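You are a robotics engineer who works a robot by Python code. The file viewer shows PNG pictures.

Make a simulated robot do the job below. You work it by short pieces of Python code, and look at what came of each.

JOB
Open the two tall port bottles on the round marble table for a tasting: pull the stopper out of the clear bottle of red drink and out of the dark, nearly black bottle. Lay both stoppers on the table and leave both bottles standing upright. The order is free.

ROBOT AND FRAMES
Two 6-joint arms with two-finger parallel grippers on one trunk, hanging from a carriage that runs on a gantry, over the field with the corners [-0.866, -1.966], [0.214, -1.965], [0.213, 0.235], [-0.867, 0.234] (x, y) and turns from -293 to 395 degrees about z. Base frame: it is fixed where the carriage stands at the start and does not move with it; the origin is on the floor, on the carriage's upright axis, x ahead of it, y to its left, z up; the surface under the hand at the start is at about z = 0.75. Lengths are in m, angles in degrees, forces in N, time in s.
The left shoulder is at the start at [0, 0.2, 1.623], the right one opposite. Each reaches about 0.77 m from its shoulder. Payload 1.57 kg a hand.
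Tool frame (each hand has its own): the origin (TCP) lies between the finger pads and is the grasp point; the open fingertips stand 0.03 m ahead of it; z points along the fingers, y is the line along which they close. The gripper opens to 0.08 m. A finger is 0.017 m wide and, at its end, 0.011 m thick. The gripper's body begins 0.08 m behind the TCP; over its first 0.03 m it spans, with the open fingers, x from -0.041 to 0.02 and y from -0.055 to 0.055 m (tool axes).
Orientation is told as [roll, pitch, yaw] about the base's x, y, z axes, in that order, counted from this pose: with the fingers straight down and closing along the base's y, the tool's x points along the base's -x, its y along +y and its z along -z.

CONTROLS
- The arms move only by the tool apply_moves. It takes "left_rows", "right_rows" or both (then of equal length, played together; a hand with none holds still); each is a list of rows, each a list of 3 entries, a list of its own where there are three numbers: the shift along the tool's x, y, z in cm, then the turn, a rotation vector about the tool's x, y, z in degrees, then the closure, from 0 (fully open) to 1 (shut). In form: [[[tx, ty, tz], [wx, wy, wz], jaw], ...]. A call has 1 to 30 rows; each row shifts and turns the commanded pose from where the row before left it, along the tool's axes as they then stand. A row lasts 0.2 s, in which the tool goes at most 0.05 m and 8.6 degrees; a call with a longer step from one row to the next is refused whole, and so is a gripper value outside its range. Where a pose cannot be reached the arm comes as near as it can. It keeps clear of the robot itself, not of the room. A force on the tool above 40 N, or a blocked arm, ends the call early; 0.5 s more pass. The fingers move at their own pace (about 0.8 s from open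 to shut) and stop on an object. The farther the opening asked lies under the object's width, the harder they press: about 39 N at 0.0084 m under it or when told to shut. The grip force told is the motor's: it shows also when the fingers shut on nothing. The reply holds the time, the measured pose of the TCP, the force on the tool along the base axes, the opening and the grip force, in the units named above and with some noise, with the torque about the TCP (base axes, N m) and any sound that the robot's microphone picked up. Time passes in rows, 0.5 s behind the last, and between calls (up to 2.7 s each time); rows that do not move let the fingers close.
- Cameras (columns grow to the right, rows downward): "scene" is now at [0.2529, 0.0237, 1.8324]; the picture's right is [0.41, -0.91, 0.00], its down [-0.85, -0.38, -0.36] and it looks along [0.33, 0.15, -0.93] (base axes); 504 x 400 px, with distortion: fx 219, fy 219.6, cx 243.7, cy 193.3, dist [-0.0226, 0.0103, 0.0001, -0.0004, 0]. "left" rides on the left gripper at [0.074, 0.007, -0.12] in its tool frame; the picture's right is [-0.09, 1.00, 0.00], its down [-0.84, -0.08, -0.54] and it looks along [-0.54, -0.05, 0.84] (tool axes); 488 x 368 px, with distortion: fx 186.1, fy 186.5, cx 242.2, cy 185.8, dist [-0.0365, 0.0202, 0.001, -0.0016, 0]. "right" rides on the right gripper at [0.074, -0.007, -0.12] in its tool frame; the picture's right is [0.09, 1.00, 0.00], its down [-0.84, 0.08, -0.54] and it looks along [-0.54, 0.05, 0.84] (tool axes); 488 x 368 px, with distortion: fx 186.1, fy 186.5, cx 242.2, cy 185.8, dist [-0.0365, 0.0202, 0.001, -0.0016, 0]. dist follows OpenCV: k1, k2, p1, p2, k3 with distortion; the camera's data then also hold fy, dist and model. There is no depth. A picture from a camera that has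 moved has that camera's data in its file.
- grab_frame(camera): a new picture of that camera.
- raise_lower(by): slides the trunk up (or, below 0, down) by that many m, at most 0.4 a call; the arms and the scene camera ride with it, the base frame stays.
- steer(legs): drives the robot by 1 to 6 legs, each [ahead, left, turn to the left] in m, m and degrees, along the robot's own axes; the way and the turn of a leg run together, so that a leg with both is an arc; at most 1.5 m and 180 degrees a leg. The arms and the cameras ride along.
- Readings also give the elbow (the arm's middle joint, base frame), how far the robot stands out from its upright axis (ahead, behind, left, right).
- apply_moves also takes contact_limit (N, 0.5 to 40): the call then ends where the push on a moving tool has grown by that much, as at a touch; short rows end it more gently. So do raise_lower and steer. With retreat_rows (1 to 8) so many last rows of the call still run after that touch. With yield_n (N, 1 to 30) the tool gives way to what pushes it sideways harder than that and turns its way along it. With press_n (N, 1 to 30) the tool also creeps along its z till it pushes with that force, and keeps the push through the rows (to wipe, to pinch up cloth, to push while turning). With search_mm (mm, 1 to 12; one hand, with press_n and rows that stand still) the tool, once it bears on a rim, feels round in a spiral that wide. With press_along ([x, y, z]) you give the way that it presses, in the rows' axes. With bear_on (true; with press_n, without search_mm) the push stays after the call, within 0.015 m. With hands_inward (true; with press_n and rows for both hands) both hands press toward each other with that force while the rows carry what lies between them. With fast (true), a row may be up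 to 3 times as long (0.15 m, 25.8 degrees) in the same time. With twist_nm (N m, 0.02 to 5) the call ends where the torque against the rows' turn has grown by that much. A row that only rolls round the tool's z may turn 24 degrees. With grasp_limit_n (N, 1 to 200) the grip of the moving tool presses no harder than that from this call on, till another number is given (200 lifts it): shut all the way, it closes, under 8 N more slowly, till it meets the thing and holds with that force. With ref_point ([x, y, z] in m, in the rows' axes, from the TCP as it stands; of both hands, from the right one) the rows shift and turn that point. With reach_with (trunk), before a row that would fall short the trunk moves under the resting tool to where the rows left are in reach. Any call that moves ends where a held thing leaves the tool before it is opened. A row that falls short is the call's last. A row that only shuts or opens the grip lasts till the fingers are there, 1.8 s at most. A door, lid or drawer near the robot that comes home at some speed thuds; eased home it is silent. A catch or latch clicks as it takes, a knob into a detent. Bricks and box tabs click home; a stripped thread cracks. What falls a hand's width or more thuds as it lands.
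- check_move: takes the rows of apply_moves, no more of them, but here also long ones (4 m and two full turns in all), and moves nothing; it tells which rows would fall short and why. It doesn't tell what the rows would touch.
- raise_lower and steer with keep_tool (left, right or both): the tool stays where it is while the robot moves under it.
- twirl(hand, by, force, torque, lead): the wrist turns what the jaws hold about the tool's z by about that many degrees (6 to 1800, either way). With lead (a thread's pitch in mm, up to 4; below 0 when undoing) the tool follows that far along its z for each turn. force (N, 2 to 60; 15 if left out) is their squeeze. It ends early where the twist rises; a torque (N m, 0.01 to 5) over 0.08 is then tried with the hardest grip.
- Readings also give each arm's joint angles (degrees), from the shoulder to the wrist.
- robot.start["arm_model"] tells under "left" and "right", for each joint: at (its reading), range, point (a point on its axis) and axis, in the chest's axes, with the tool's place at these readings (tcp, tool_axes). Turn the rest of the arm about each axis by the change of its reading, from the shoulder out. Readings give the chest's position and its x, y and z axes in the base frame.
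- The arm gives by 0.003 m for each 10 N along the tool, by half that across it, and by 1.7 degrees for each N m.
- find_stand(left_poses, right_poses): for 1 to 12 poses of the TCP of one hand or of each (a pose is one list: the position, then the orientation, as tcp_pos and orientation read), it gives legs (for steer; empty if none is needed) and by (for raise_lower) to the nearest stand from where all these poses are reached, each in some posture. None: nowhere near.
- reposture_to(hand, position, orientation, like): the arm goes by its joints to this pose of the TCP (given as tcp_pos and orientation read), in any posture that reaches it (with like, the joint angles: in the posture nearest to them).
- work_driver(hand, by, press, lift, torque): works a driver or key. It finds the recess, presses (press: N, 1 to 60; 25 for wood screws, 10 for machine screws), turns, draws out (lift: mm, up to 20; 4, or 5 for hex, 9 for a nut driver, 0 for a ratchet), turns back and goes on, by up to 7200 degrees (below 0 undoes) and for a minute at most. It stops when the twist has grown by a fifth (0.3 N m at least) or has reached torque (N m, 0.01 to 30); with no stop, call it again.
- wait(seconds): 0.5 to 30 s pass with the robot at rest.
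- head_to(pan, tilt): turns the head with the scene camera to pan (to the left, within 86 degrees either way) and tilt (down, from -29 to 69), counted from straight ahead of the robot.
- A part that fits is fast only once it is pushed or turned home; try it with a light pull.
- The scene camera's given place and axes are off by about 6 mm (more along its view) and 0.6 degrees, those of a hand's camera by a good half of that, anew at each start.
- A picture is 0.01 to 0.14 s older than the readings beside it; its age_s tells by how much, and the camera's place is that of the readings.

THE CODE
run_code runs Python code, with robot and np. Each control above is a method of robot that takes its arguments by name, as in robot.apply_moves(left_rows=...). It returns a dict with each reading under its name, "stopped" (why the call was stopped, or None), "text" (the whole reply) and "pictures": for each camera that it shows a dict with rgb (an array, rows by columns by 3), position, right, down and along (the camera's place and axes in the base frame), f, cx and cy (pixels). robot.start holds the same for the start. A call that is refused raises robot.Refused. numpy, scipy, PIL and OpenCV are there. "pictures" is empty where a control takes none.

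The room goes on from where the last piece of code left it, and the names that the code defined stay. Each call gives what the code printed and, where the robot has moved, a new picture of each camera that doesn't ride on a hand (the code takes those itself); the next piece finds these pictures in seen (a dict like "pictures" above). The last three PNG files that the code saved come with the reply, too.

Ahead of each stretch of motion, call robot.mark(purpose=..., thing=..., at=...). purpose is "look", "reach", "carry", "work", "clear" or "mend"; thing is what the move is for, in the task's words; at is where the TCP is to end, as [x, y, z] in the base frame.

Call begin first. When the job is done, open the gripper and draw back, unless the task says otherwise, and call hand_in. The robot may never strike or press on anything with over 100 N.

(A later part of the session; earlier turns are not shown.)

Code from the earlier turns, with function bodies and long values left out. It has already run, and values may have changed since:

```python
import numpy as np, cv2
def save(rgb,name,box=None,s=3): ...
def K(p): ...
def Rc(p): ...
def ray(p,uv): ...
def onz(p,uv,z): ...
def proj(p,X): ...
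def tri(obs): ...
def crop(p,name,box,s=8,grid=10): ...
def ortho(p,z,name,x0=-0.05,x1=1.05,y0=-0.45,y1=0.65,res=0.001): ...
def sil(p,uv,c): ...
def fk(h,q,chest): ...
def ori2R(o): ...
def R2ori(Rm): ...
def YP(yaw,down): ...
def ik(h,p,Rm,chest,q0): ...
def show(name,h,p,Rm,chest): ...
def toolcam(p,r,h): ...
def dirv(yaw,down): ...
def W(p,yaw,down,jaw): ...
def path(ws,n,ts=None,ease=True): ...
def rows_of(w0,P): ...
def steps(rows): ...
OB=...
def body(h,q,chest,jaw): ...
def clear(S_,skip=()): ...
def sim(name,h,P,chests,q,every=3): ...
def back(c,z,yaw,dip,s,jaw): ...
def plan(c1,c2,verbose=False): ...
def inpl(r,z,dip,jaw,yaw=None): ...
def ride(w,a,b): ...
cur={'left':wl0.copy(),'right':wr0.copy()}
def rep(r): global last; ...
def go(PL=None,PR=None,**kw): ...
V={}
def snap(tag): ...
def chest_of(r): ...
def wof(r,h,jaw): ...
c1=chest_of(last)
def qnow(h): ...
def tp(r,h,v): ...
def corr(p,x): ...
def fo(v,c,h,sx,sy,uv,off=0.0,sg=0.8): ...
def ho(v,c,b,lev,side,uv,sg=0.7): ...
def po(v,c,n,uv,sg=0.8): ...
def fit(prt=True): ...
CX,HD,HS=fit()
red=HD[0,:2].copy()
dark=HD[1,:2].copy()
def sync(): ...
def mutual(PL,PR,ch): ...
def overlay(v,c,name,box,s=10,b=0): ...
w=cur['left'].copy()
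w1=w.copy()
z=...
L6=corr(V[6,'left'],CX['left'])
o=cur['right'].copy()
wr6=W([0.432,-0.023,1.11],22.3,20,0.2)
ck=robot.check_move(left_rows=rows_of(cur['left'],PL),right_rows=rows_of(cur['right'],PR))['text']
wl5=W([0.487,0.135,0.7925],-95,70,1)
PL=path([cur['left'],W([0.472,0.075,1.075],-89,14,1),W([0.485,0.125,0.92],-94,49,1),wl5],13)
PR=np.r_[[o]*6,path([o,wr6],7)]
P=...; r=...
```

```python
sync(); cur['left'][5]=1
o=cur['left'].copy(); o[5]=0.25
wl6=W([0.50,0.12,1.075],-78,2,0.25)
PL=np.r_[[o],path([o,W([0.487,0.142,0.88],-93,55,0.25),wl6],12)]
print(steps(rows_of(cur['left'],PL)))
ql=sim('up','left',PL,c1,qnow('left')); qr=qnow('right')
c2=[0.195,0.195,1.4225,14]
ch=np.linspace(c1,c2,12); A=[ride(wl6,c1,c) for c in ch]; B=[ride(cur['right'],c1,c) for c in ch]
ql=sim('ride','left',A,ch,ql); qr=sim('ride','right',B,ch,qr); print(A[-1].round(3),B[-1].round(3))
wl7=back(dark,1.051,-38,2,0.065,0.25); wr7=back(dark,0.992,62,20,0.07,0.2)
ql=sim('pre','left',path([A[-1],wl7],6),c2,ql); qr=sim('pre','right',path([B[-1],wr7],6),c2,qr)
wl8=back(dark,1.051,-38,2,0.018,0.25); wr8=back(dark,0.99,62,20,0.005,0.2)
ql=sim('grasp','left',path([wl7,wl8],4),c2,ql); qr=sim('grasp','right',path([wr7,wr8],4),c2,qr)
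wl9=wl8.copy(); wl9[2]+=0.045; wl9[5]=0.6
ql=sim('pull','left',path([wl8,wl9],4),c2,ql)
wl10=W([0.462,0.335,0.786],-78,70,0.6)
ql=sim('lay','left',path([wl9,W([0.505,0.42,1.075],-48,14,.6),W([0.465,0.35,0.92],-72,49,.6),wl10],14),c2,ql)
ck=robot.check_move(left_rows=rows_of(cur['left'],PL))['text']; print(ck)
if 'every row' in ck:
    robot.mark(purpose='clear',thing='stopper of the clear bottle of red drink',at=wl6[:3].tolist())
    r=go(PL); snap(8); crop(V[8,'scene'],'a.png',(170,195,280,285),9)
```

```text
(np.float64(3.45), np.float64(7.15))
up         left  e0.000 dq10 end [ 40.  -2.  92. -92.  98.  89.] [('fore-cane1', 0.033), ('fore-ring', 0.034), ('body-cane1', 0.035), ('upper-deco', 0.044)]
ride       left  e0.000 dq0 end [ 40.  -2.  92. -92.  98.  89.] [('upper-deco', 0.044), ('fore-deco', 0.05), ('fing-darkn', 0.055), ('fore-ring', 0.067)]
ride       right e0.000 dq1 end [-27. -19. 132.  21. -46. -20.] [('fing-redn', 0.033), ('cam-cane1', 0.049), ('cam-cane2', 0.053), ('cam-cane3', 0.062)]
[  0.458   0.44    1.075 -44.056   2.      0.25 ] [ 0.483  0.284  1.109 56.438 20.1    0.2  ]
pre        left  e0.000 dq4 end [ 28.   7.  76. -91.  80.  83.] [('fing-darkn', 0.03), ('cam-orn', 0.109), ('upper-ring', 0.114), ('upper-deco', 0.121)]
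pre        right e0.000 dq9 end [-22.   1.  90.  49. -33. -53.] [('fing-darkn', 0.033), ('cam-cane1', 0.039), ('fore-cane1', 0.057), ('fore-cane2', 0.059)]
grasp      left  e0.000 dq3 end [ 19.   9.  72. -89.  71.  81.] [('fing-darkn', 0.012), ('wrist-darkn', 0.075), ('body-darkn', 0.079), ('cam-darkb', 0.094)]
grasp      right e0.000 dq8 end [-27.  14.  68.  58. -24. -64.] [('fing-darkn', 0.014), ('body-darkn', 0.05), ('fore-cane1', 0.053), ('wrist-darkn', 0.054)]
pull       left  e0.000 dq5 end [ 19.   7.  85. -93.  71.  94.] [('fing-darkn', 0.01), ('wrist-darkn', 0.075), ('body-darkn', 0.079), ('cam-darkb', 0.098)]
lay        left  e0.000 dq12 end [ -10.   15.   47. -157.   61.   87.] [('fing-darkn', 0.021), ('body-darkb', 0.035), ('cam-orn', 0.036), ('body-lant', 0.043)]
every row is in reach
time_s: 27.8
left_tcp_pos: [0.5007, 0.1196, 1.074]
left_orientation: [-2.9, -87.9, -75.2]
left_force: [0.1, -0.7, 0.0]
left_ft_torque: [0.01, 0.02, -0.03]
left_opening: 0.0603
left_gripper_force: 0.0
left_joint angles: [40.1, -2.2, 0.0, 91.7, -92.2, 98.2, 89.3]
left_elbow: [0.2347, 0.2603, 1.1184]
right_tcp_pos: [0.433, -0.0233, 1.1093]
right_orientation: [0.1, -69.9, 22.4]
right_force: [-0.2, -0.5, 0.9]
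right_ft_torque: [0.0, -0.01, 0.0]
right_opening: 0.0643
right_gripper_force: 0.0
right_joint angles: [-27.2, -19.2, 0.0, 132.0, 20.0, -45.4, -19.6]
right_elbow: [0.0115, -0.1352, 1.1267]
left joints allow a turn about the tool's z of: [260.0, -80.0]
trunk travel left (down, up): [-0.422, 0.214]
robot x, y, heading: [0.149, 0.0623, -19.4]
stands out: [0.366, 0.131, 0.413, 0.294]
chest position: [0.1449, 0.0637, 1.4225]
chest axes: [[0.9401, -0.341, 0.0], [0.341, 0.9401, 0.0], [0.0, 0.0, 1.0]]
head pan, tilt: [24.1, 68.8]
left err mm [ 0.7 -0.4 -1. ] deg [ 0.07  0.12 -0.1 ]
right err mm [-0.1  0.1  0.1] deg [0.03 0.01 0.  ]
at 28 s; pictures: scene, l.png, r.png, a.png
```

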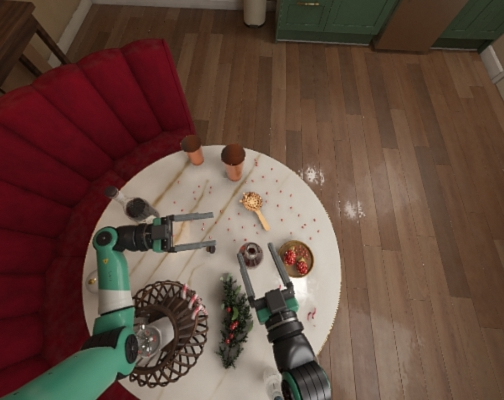

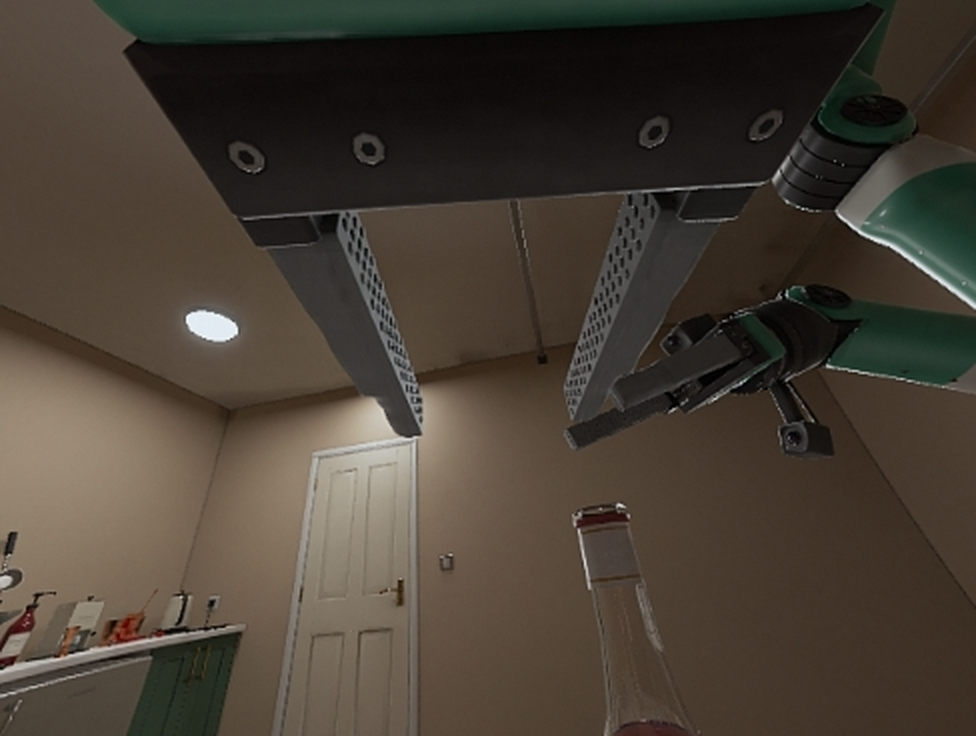

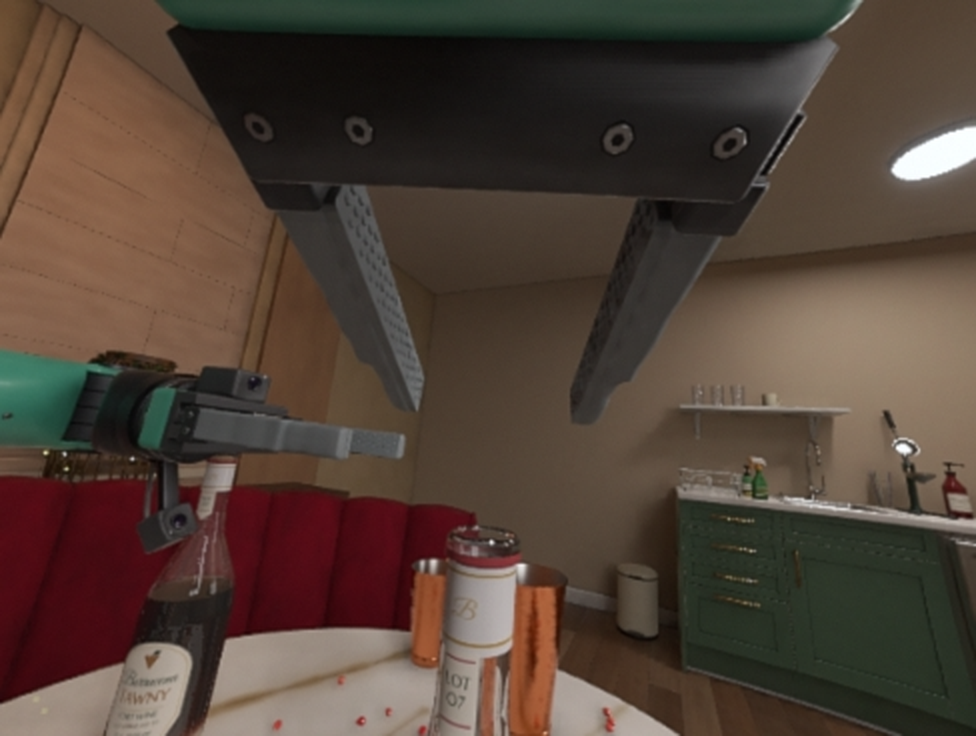

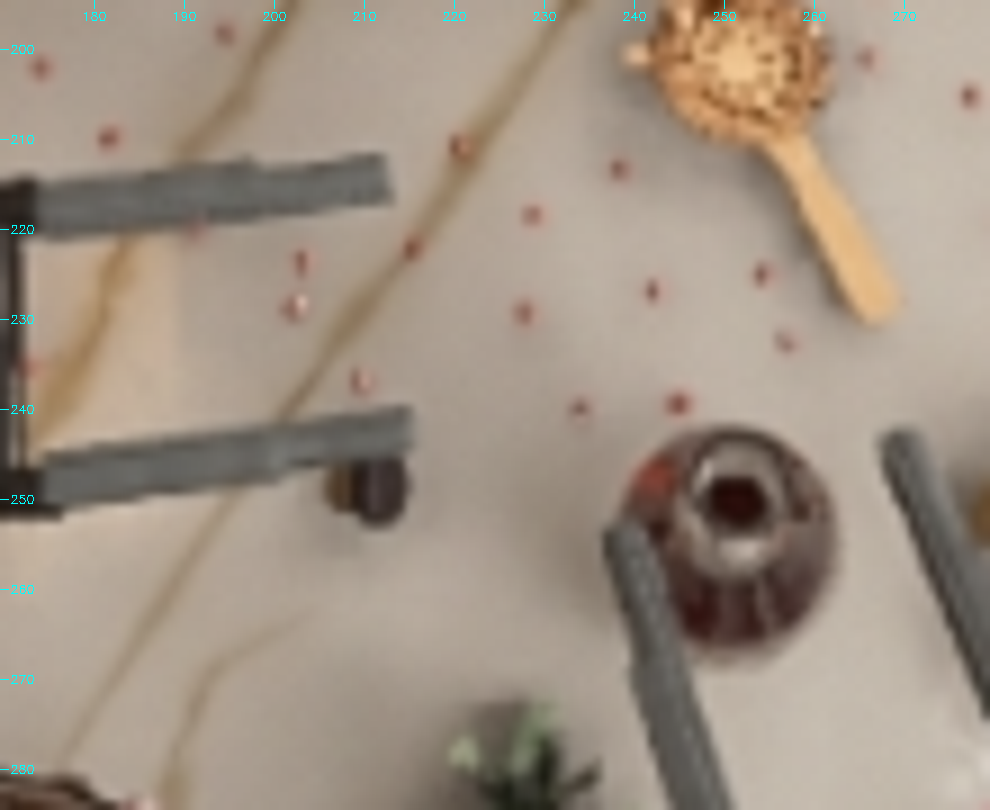

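```python
robot.mark(purpose='reach',thing='neck (right hand) and stopper (left hand) of the dark bottle',at=[0.594,0.404,0.992])
r=robot.steer(legs=[[0.044,0.135,34]])
last=r; sync(); rep(r); c2=chest_of(r); print(cur,c2); snap(9)
```

```text
time_s: 29.9
left_tcp_pos: [0.4586, 0.4413, 1.0756]
left_orientation: [-2.9, -87.9, -40.9]
left_force: [-0.8, 0.6, -1.0]
left_ft_torque: [0.02, 0.0, 0.0]
left_opening: 0.0603
left_gripper_force: 0.1
left_joint angles: [40.1, -2.2, 0.0, 91.7, -92.2, 98.2, 89.2]
left_elbow: [0.1612, 0.4079, 1.1179]
right_tcp_pos: [0.4835, 0.2846, 1.1094]
right_orientation: [-0.1, -70.0, 56.5]
right_force: [-0.8, -0.2, -0.2]
right_ft_torque: [0.0, 0.01, 0.02]
right_opening: 0.0643
right_gripper_force: 0.0
right_joint angles: [-27.2, -19.2, 0.0, 132.0, 20.0, -45.4, -19.6]
right_elbow: [0.1941, -0.0445, 1.1283]
trunk travel left (down, up): [-0.422, 0.214]
robot x, y, heading: [0.1961, 0.1997, 13.9]
stands out: [0.366, 0.131, 0.412, 0.295]
chest position: [0.1962, 0.1963, 1.4234]
chest axes: [[0.9694, 0.2455, -0.0001], [-0.2455, 0.9694, -0.0001], [0.0, 0.0002, 1.0]]
head pan, tilt: [24.1, 68.8]
left err mm [0. 0. 0.] deg [-0.08  0.07 -0.  ]
right err mm [0. 0. 0.] deg [-0.02 -0.03 -0.  ]
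{'left': array([  0.4586    ,   0.4413    ,   1.0756    , -43.79805566,
         2.09730945,   0.25      ]), 'right': array([ 0.4835    ,  0.2846    ,  1.1094    , 56.40603073, 19.99996867,
        0.2       ])} [0.1962, 0.1963, 1.4234, np.float64(14.211336134744059)]
at 30 s; pictures: scene, l.png, r.png
```

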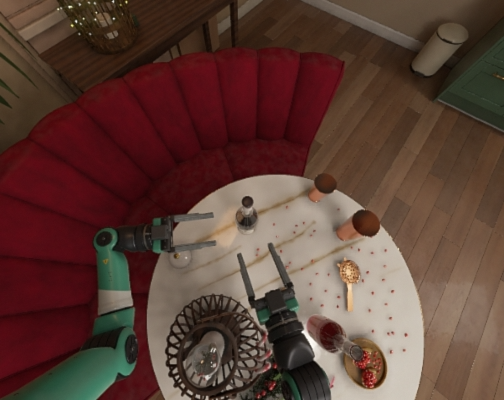

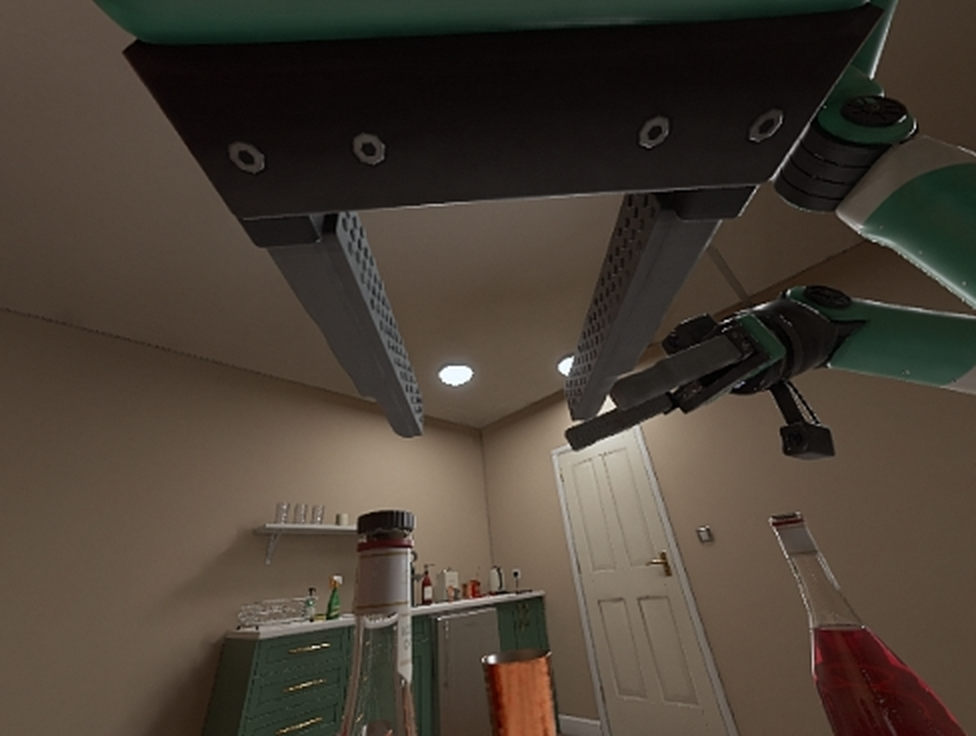

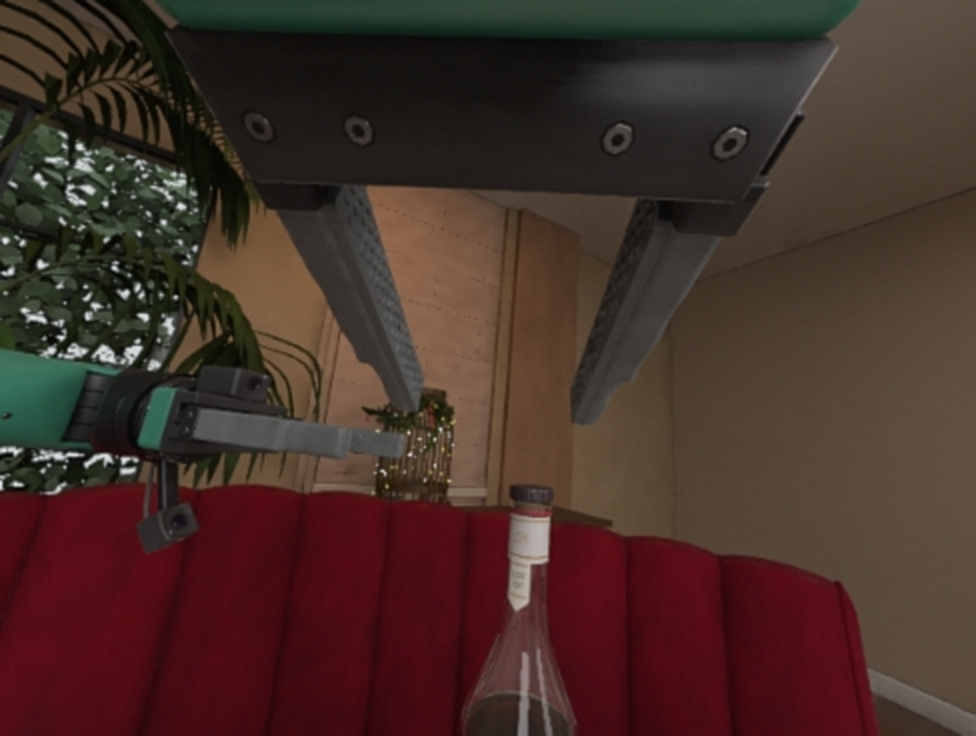

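```python
overlay(9,'left','l.png',(265,70,325,125),14,b=1)
overlay(9,'right','r.png',(195,90,250,140),16,b=1)
overlay(9,'scene','a.png',(225,185,270,240),16,b=1)
```

```text
at 30 s; pictures: l.png, r.png, a.png
```

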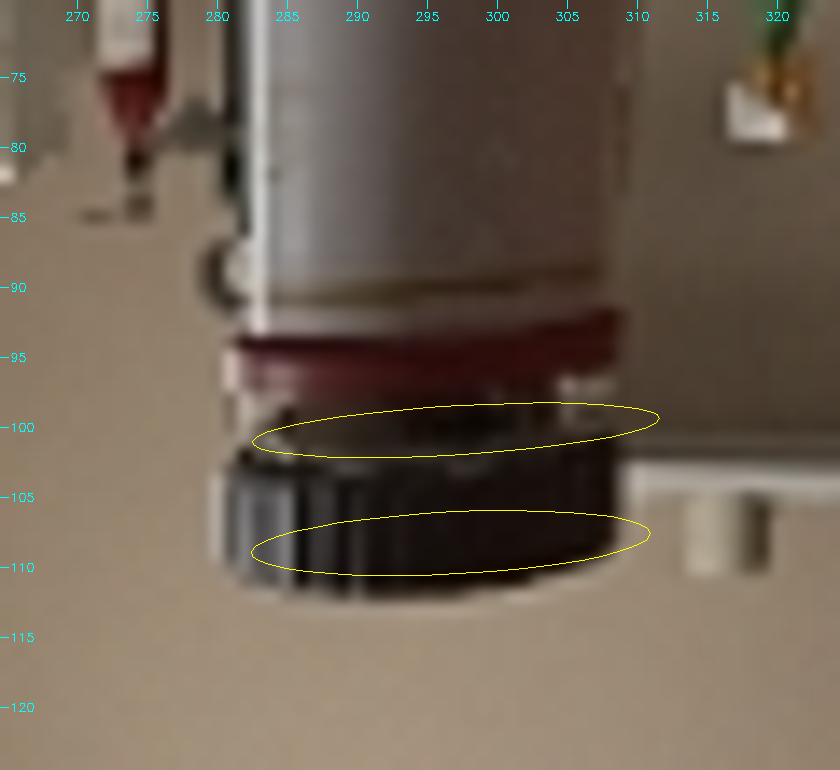

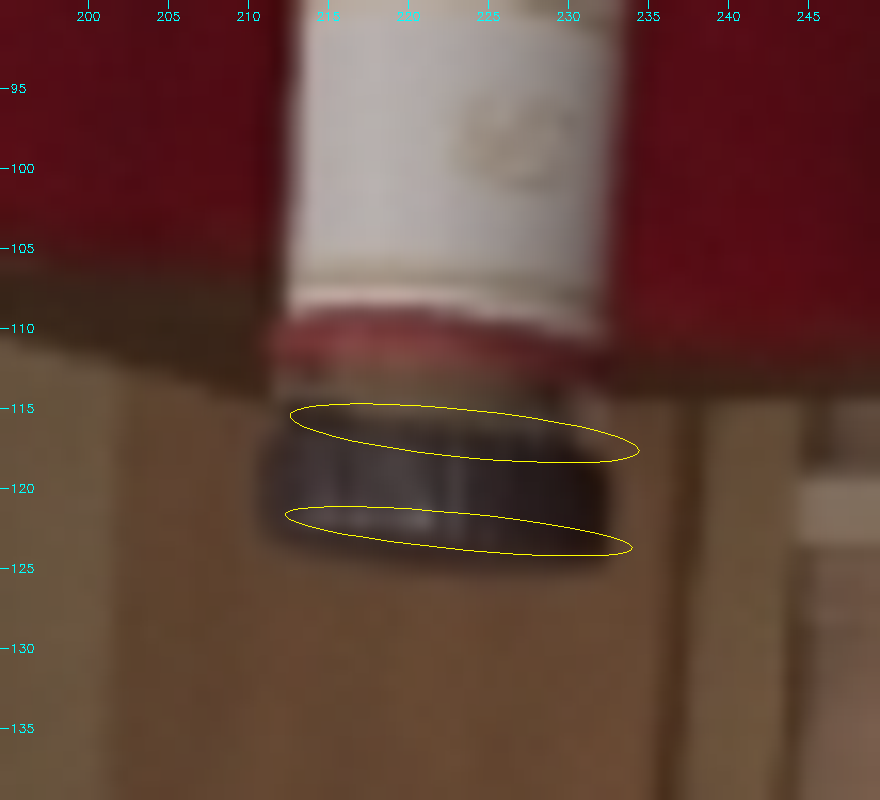

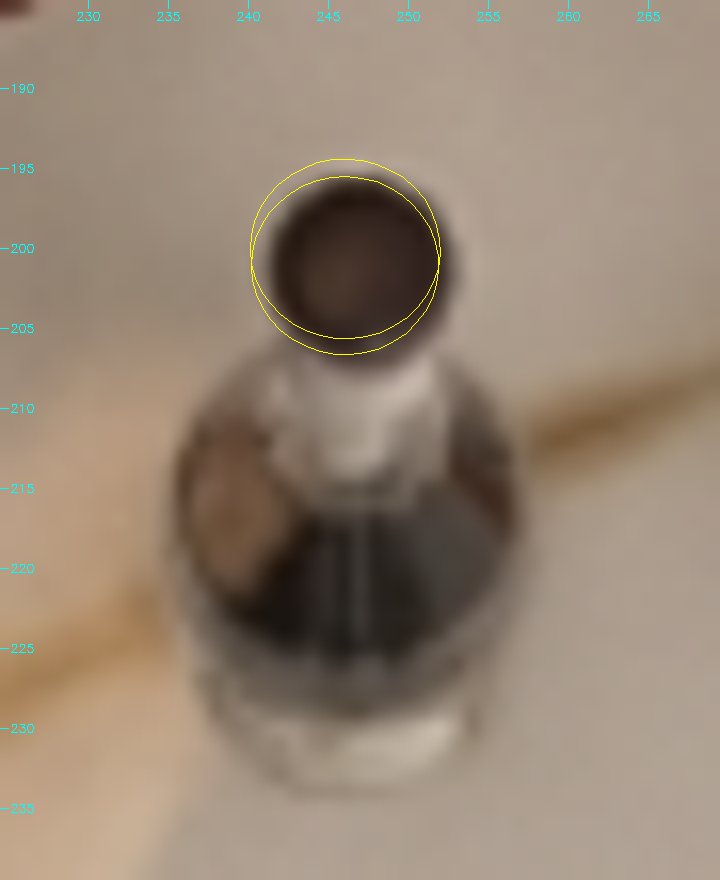

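```python
for v,c,pts in((9,'left',[(280.0,102.0),(308.9,100.0),(279.7,110.2),(308.6,108.5)]),(9,'right',[(210.9,116.7),(232.9,118.7),(210.5,122.7),(232.5,124.7)])):
    for (lev,sd),uv in zip(((0,-1),(0,1),(1,-1),(1,1)),pts): ho(v,c,1,lev,sd,uv)
ho(9,'scene',1,0.5,0,(247.1,201.2),0.4)
CX,HD,HS=fit(); dark=HD[1,:2].copy()
for k in('darkb','darkn'): OB[k]=(dark[0],dark[1],*OB[k][2:])
OB['redn']=(red[0],red[1],0.018,1.043)
wr8=back(dark,0.990,60,20,0.005,0.2); wl8=back(dark,1.0513,-40,2,0.0185,0.25)
PR=path([cur['right'],W([*back(dark,1,59,0,0.065,0)[:2],1.025],59,20,0.2),wr8],9)
PL=np.r_[[cur['left']],path([cur['left'],back(dark,1.053,-41,2,0.06,0.25),wl8],8,ts=[0,0.62,1])]
sh=wr8.copy(); sh[5]=1
PR=np.r_[PR,[wr8,sh]]; PL=np.r_[PL,[wl8,wl8]]
print(steps(rows_of(cur['left'],PL)),steps(rows_of(cur['right'],PR)))
sim('grasp','left',PL,c2,qnow('left')); sim('grasp','right',PR[:-1],c2,qnow('right')); print(mutual(PL,PR,c2))
ck=robot.check_move(left_rows=rows_of(cur['left'],PL),right_rows=rows_of(cur['right'],PR))['text']; print(ck)
```

```text
rms 0.71 max 3.0 63
left [1.1 0.6 8.9] [0.58 0.24 0.31]
right [ 1.8 -2.7  2.7] [0.21 0.02 0.49]
scene [-5.7  0.3  7. ] [-0.21 -0.04  0.11]
finger [0.0009 0.0296 0.008 ] heads(bottom) [[ 0.4666 -0.0086  1.0418]
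 [ 0.5957  0.4046  1.0407]] +- [0.0004 0.0004 0.0004 0.0006 0.0006 0.0005] r,h [0.0166 0.009 ] seeds [[0.5476 0.3108 0.7521]
 [0.5284 0.3018 0.7519]]
(np.float64(2.4), np.float64(0.7)) (np.float64(2.65), np.float64(0.53))
grasp      left  e0.000 dq5 end [ 19.  10.  70. -89.  73.  81.] [('fing-darkn', 0.01), ('wrist-darkn', 0.075), ('body-darkn', 0.08), ('cam-darkb', 0.095)]
grasp      right e0.000 dq9 end [-27.  12.  70.  54. -22. -58.] [('fing-darkn', 0.014), ('cam-cane1', 0.039), ('body-darkn', 0.05), ('fore-cane1', 0.051)]
(np.float64(0.02), 4, 'fing', 'fing')
every row is in reach
at 30 s; pictures: scene
```

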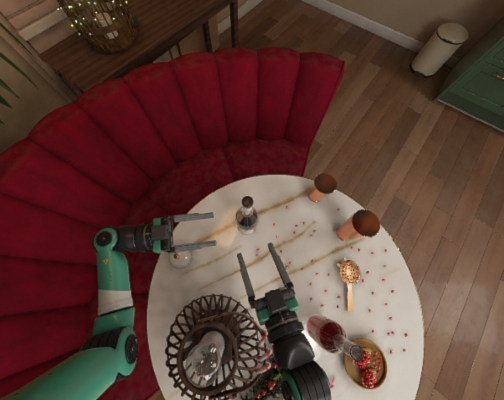

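```python
robot.mark(purpose='reach',thing='neck (right hand) and stopper (left hand) of the dark bottle',at=wr8[:3].round(4).tolist())
r=go(PL,PR); snap(10)
overlay(10,'left','l.png',(190,110,295,200),b=1)
overlay(10,'right','r.png',(195,200,295,285),b=1)
overlay(10,'scene','a.png',(215,170,280,235),14,b=1)
```

```text
time_s: 33.0
left_tcp_pos: [0.5815, 0.4173, 1.0511]
left_orientation: [-0.1, -88.0, -40.0]
left_force: [0.0, -0.3, -0.2]
left_mean force: [0.09, -0.14, -0.19]
left_ft_torque: [0.01, 0.0, -0.01]
left_opening: 0.0603
left_gripper_force: 0.0
left_joint angles: [19.1, 10.3, 0.0, 70.2, -89.1, 73.3, 80.7]
left_elbow: [0.2197, 0.4357, 1.1331]
right_tcp_pos: [0.5942, 0.4011, 0.9921]
right_orientation: [0.6, -70.1, 59.5]
right_force: [0.8, -1.1, 0.2]
right_mean force: [0.23, 0.11, -0.18]
right_ft_torque: [0.09, 0.05, -0.1]
right_opening: 0.0327
right_gripper_force: 38.9
right_joint angles: [-27.3, 12.1, 0.0, 70.1, 53.8, -21.9, -58.2]
right_elbow: [0.3182, 0.0674, 1.1313]
left joints allow a turn about the tool's z of: [250.0, -90.0]
right joints allow a turn about the tool's z of: [230.0, -110.0]
trunk travel left (down, up): [-0.422, 0.214]
robot x, y, heading: [0.1962, 0.2, 13.9]
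stands out: [0.479, 0.094, 0.352, 0.285]
chest position: [0.1963, 0.1967, 1.4234]
chest axes: [[0.9693, 0.2458, 0.0], [-0.2458, 0.9693, 0.0], [0.0, 0.0, 1.0]]
head pan, tilt: [24.1, 68.8]
left err mm [-0.   0.8 -0.8] deg [-0.   0.  -0.1]
right err mm [0.9 0.6 0.4] deg [0.19 0.13 0.06]
at 33 s; pictures: scene, l.png, r.png, a.png
```

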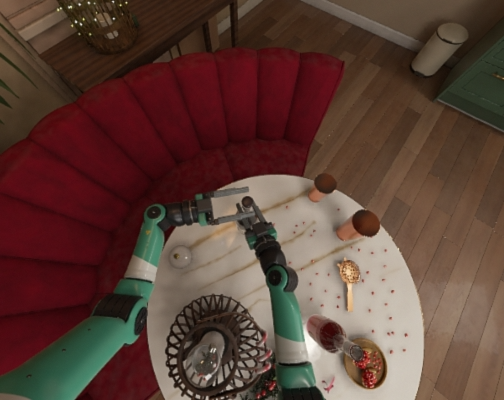

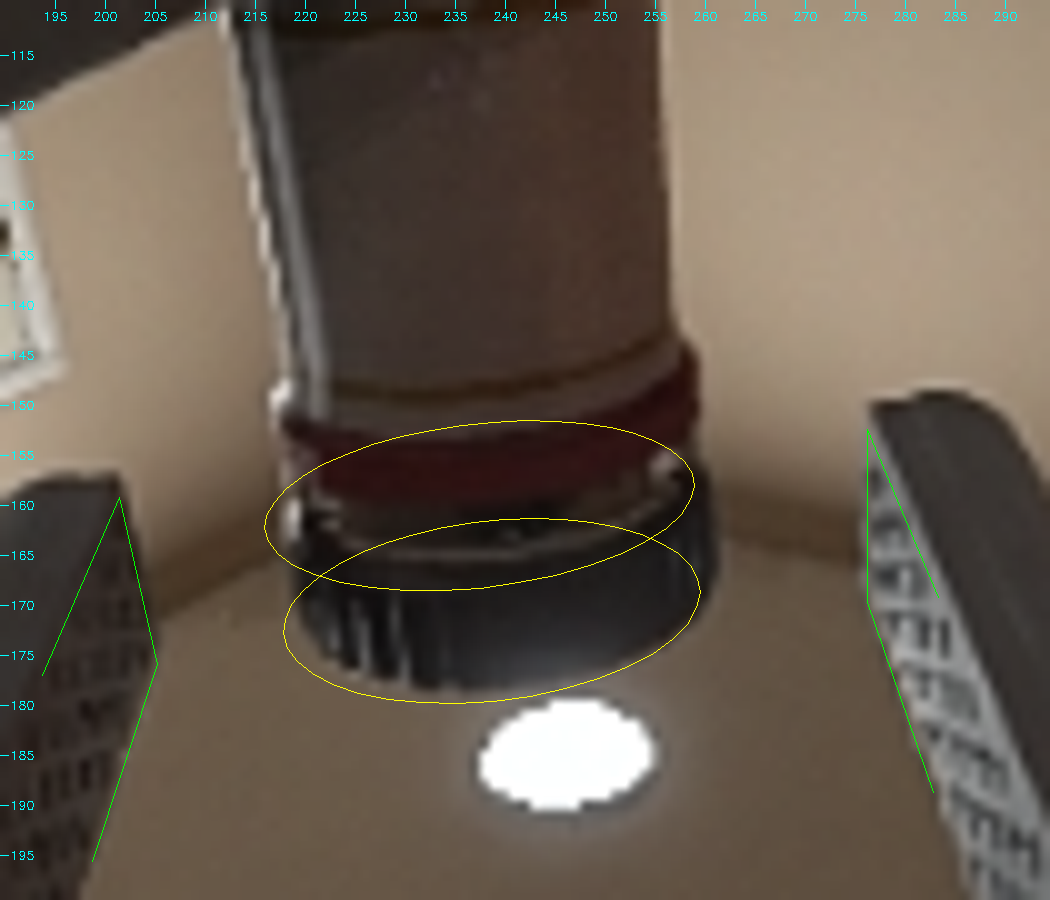

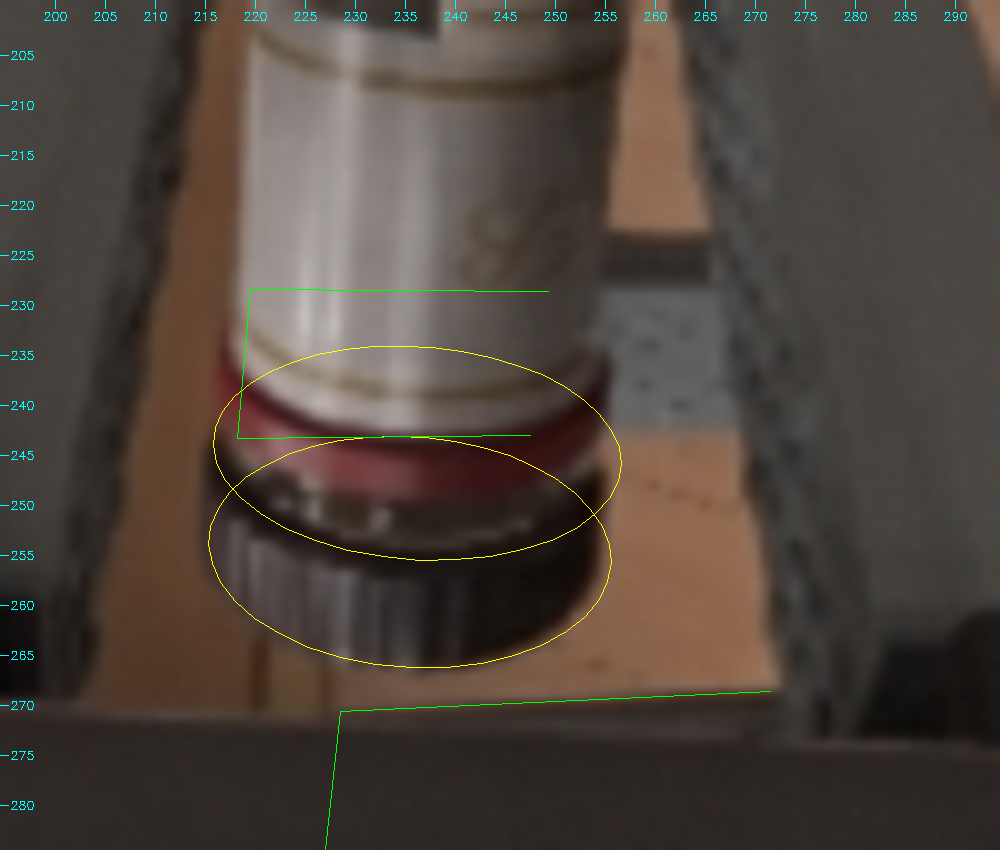

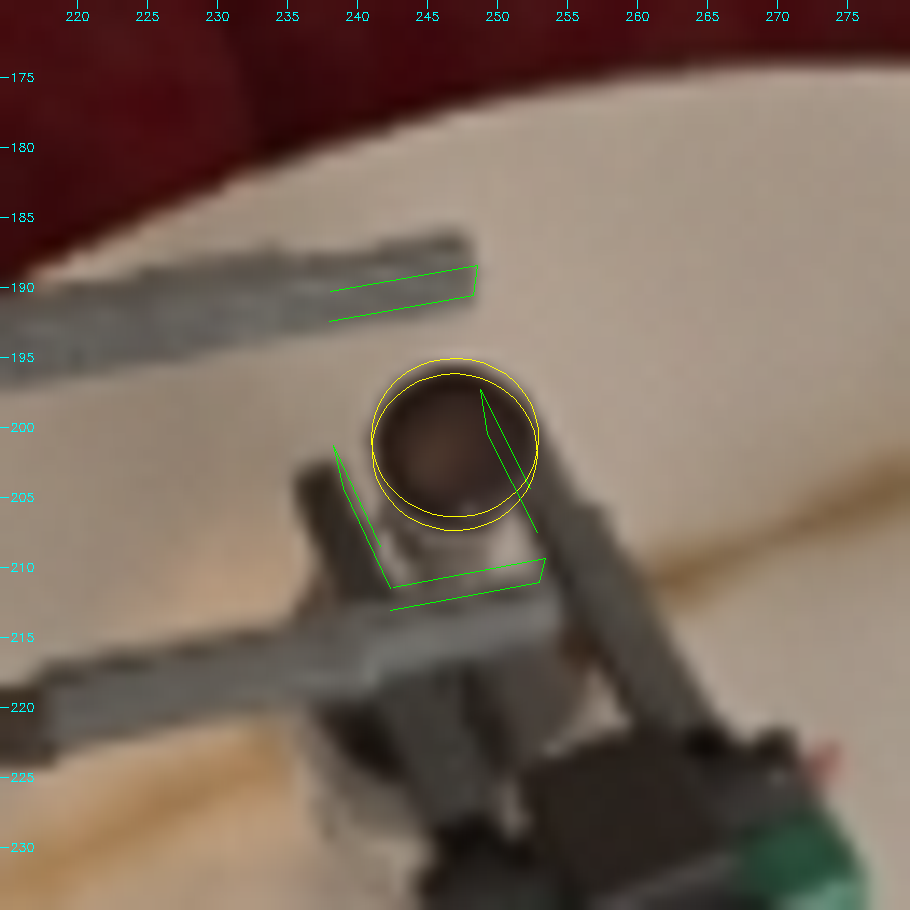

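```python
w=cur['left'].copy(); w[2]+=0.0013
w1=w.copy(); w1[5]=1
P=[w,w1]; z=0
for d in(2,3,4,4,4,5,6,7,6,4):
    z+=d/1000; x=w1.copy(); x[2]+=z; P.append(x)
robot.mark(purpose='work',thing='stopper of the dark bottle',at=P[-1][:3].round(4).tolist())
r=go(np.array(P)); snap(11)
```

```text
time_s: 36.2
left_tcp_pos: [0.5824, 0.4175, 1.0967]
left_orientation: [0.4, -88.1, -40.4]
left_force: [0.2, 0.3, -0.3]
left_ft_torque: [0.01, -0.01, 0.0]
left_opening: 0.0315
left_gripper_force: 39.1
left_joint angles: [19.0, 8.4, 0.0, 84.1, -92.8, 73.4, 93.1]
left_elbow: [0.2112, 0.4302, 1.1283]
right_tcp_pos: [0.5942, 0.4012, 0.9921]
right_orientation: [0.7, -70.0, 59.6]
right_force: [1.1, 0.1, 0.4]
right_ft_torque: [0.04, 0.08, 0.0]
right_opening: 0.0327
right_gripper_force: 39.3
right_joint angles: [-27.2, 12.2, 0.0, 70.1, 54.0, -22.0, -58.4]
right_elbow: [0.3181, 0.066, 1.1318]
left joints allow a turn about the tool's z of: [260.0, -80.0]
trunk travel left (down, up): [-0.422, 0.214]
robot x, y, heading: [0.1962, 0.2, 13.9]
stands out: [0.477, 0.094, 0.352, 0.285]
chest position: [0.1963, 0.1967, 1.4234]
chest axes: [[0.9693, 0.2458, 0.0001], [-0.2458, 0.9693, 0.0], [-0.0001, 0.0, 1.0]]
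head pan, tilt: [24.1, 68.8]
heard: pop
left err mm [ 0.9  1.  -1.5] deg [-0.05 -0.09 -0.  ]
right err mm [0.9 0.7 0.4] deg [0.12 0.21 0.26]
at 36 s; pictures: scene, l.png, r.png
```

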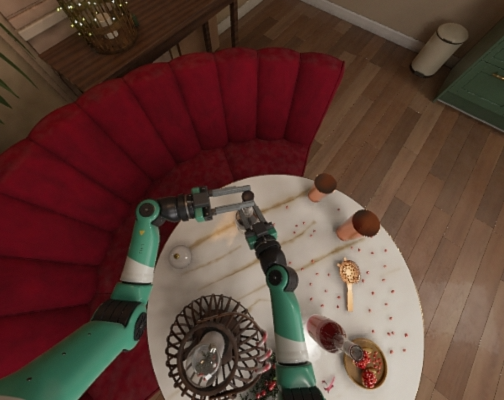

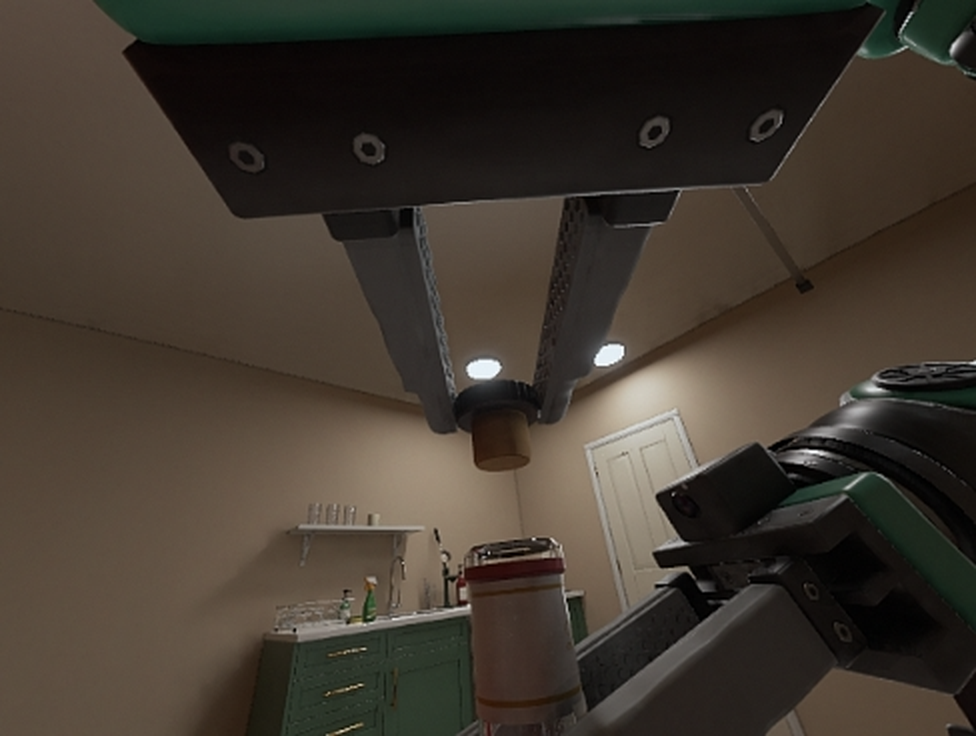

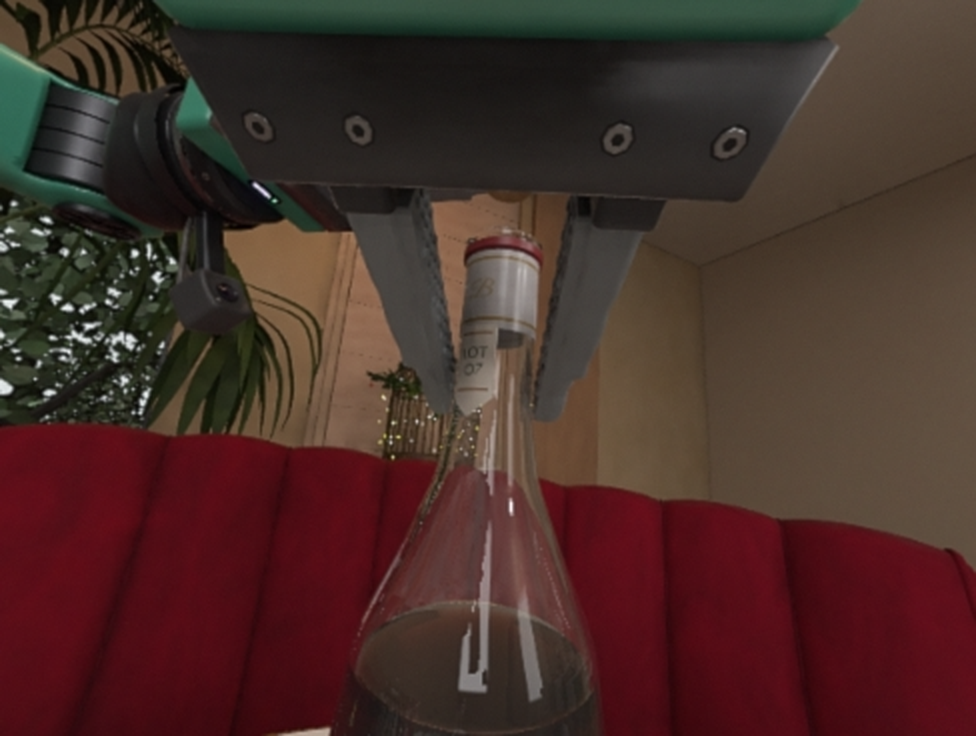

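```python
sc=lambda v:corr(V[v,'scene'],CX['scene'])
X,e=tri([(sc(9),(180.3,257.3)),(sc(0),(160.7,215.5)),(sc(4),(99.5,281.5))]); print(X,e)
OB['orn']=(X[0],X[1],0.047,0.855)
sync(); cur['left'][5]=1; cur['right'][5]=1
wl10=W([0.462,0.335,0.7905],-78,70,1)
PL=path([cur['left'],W([0.51,0.435,1.075],-50,14,1),W([0.462,0.362,0.92],-73,49,1),wl10],14)
o=cur['right'].copy(); o[5]=0.2
wr11=W([0.545,0.26,1.115],56,20,0.2)
PR=np.r_[[o]*6,path([o,W([0.566,0.352,1.03],60,20,0.2),wr11],8)]
print(steps(rows_of(cur['left'],PL)),steps(rows_of(cur['right'],PR)))
ql=sim('lay','left',PL,c2,qnow('left')); qr=sim('up','right',PR,c2,qnow('right')); print(sim.Q.round(0)[-3:]); print(mutual(PL,PR,c2))
ck=robot.check_move(left_rows=rows_of(cur['left'],PL),right_rows=rows_of(cur['right'],PR))['text']; print(ck)
```

```text
[0.34328837 0.51045745 0.80494418] [array([-0.2,  0.2]), array([-0.1, -0. ]), array([ 0.2, -0.3])]
(np.float64(3.5), np.float64(6.78)) (np.float64(2.92), np.float64(1.16))
lay        left  e0.000 dq11 end [ -10.   14.   50. -158.   62.   88.] [('fing-darkn', 0.024), ('body-darkb', 0.034), ('body-lant', 0.043), ('cam-orn', 0.044)]
up         right e0.001 dq10 end [-10. -11. 127.  37. -55. -35.] [('fing-darkn', 0.014), ('body-darkn', 0.049), ('fore-cane1', 0.052), ('wrist-darkn', 0.053)]
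[[-15.  -9. 118.  37. -48. -37.]
 [-12. -11. 124.  37. -53. -36.]
 [-10. -11. 127.  37. -55. -35.]]
(np.float64(0.022), 5, 'fing', 'body')
every row is in reach
at 36 s; pictures: scene
```

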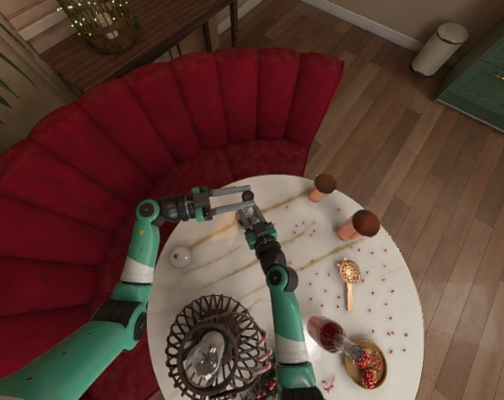

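```python
wl10=W([0.462,0.342,0.7905],-78,70,1)
PL=path([cur['left'],W([0.505,0.45,1.075],-50,14,1),W([0.458,0.385,0.92],-73,49,1),wl10],14)
wr11=W([0.545,0.275,1.10],54,17,0.2)
PR=np.r_[[o]*6,path([o,W([0.566,0.352,1.03],60,19,0.2),wr11],8)]
print(steps(rows_of(cur['left'],PL)),steps(rows_of(cur['right'],PR)))
ql=sim('lay','left',PL,c2,qnow('left')); qr=sim('up','right',PR,c2,qnow('right')); m=mutual(PL,PR,c2); print(m)
ck=robot.check_move(left_rows=rows_of(cur['left'],PL),right_rows=rows_of(cur['right'],PR))['text']; print(ck)
if 'every row' in ck and m[0]>0.025:
    robot.mark(purpose='carry',thing='stopper of the dark bottle',at=[0.462,0.342,0.786])
    r=go(PL,PR)
    if r['stopped'] is None:
        P=[]
        for i in range(1,8):
            x=cur['left'].copy(); x[2]-=0.0015*i; P.append(x)
        r=go(np.array(P),contact_limit=2.5)
    snap(12)
```

```text
(np.float64(3.72), np.float64(6.94)) (np.float64(2.6), np.float64(1.93))
lay        left  e0.000 dq11 end [  -9.   14.   49. -158.   63.   86.] [('fing-darkn', 0.025), ('body-darkb', 0.033), ('cam-orn', 0.041), ('body-lant', 0.047)]
up         right e0.000 dq9 end [-15. -13. 122.  35. -43. -35.] [('fing-darkn', 0.014), ('body-darkn', 0.049), ('fore-cane1', 0.052), ('wrist-darkn', 0.053)]
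(np.float64(0.041), 4, 'fing', 'body')
every row is in reach
time_s: 39.6
left_tcp_pos: [0.4592, 0.3412, 0.7919]
left_orientation: [-0.1, -20.0, -78.1]
left_force: [-0.2, 0.0, -0.1]
left_ft_torque: [0.02, 0.03, 0.01]
left_opening: 0.0315
left_gripper_force: 38.8
left_joint angles: [-8.9, 13.0, 0.0, 51.4, -157.7, 63.8, 86.8]
left_elbow: [0.2461, 0.3979, 1.1327]
right_tcp_pos: [0.5429, 0.2754, 1.0998]
right_orientation: [-0.1, -72.8, 53.9]
right_force: [0.0, -0.2, 0.1]
right_ft_torque: [-0.03, -0.02, -0.02]
right_opening: 0.0636
right_gripper_force: 0.0
right_joint angles: [-15.9, -13.0, 0.0, 122.2, 34.1, -43.2, -33.7]
right_elbow: [0.2157, -0.018, 1.1208]
left joints allow a turn about the tool's z of: [260.0, -80.0]
right joints allow a turn about the tool's z of: [200.0, -140.0]
trunk travel left (down, up): [-0.422, 0.214]
robot x, y, heading: [0.1961, 0.2, 13.9]
stands out: [0.407, 0.1, 0.272, 0.278]
chest position: [0.1962, 0.1967, 1.4234]
chest axes: [[0.9693, 0.2458, 0.0], [-0.2458, 0.9693, 0.0], [0.0, 0.0, 1.0]]
head pan, tilt: [24.1, 68.8]
left err mm [-2.8 -0.8  1.4] deg [-0.02  0.09 -0.13]
right err mm [-2.1  0.4 -0.2] deg [-0.18  0.09 -0.2 ]
time_s: 41.3
left_tcp_pos: [0.4599, 0.3421, 0.7868]
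left_orientation: [-0.1, -20.1, -78.1]
left_force: [-1.0, -0.2, 1.7]
left_ft_torque: [0.01, 0.0, -0.06]
left_opening: 0.0315
left_gripper_force: 39.1
left_joint angles: [-8.8, 14.2, 0.0, 48.0, -157.1, 61.9, 85.7]
left_elbow: [0.2522, 0.4004, 1.1371]
right_tcp_pos: [0.5429, 0.2756, 1.0995]
right_orientation: [0.0, -72.8, 54.0]
right_force: [0.4, 0.1, 0.8]
right_ft_torque: [0.01, -0.01, 0.02]
right_opening: 0.0636
right_gripper_force: 0.0
right_joint angles: [-15.9, -13.0, 0.0, 122.1, 34.2, -43.1, -33.8]
right_elbow: [0.2157, -0.018, 1.1208]
left joints allow a turn about the tool's z of: [250.0, -80.0]
trunk travel left (down, up): [-0.422, 0.214]
robot x, y, heading: [0.1962, 0.2, 13.9]
stands out: [0.407, 0.1, 0.272, 0.278]
chest position: [0.1963, 0.1967, 1.4233]
chest axes: [[0.9693, 0.2458, 0.0], [-0.2458, 0.9693, 0.0], [0.0, 0.0, 1.0]]
head pan, tilt: [24.1, 68.8]
stopped in row 6 (left hand): the force on the tool changed by as much as was asked; the commanded pose now lies on the row's line, as far along as the tool got
left err mm [-2.1  0.1  6.8] deg [-0.12  0.07 -0.13]
right err mm [-2.1  0.6 -0.5] deg [-0.16  0.12 -0.  ]
at 41 s; pictures: scene, l.png, r.png
```

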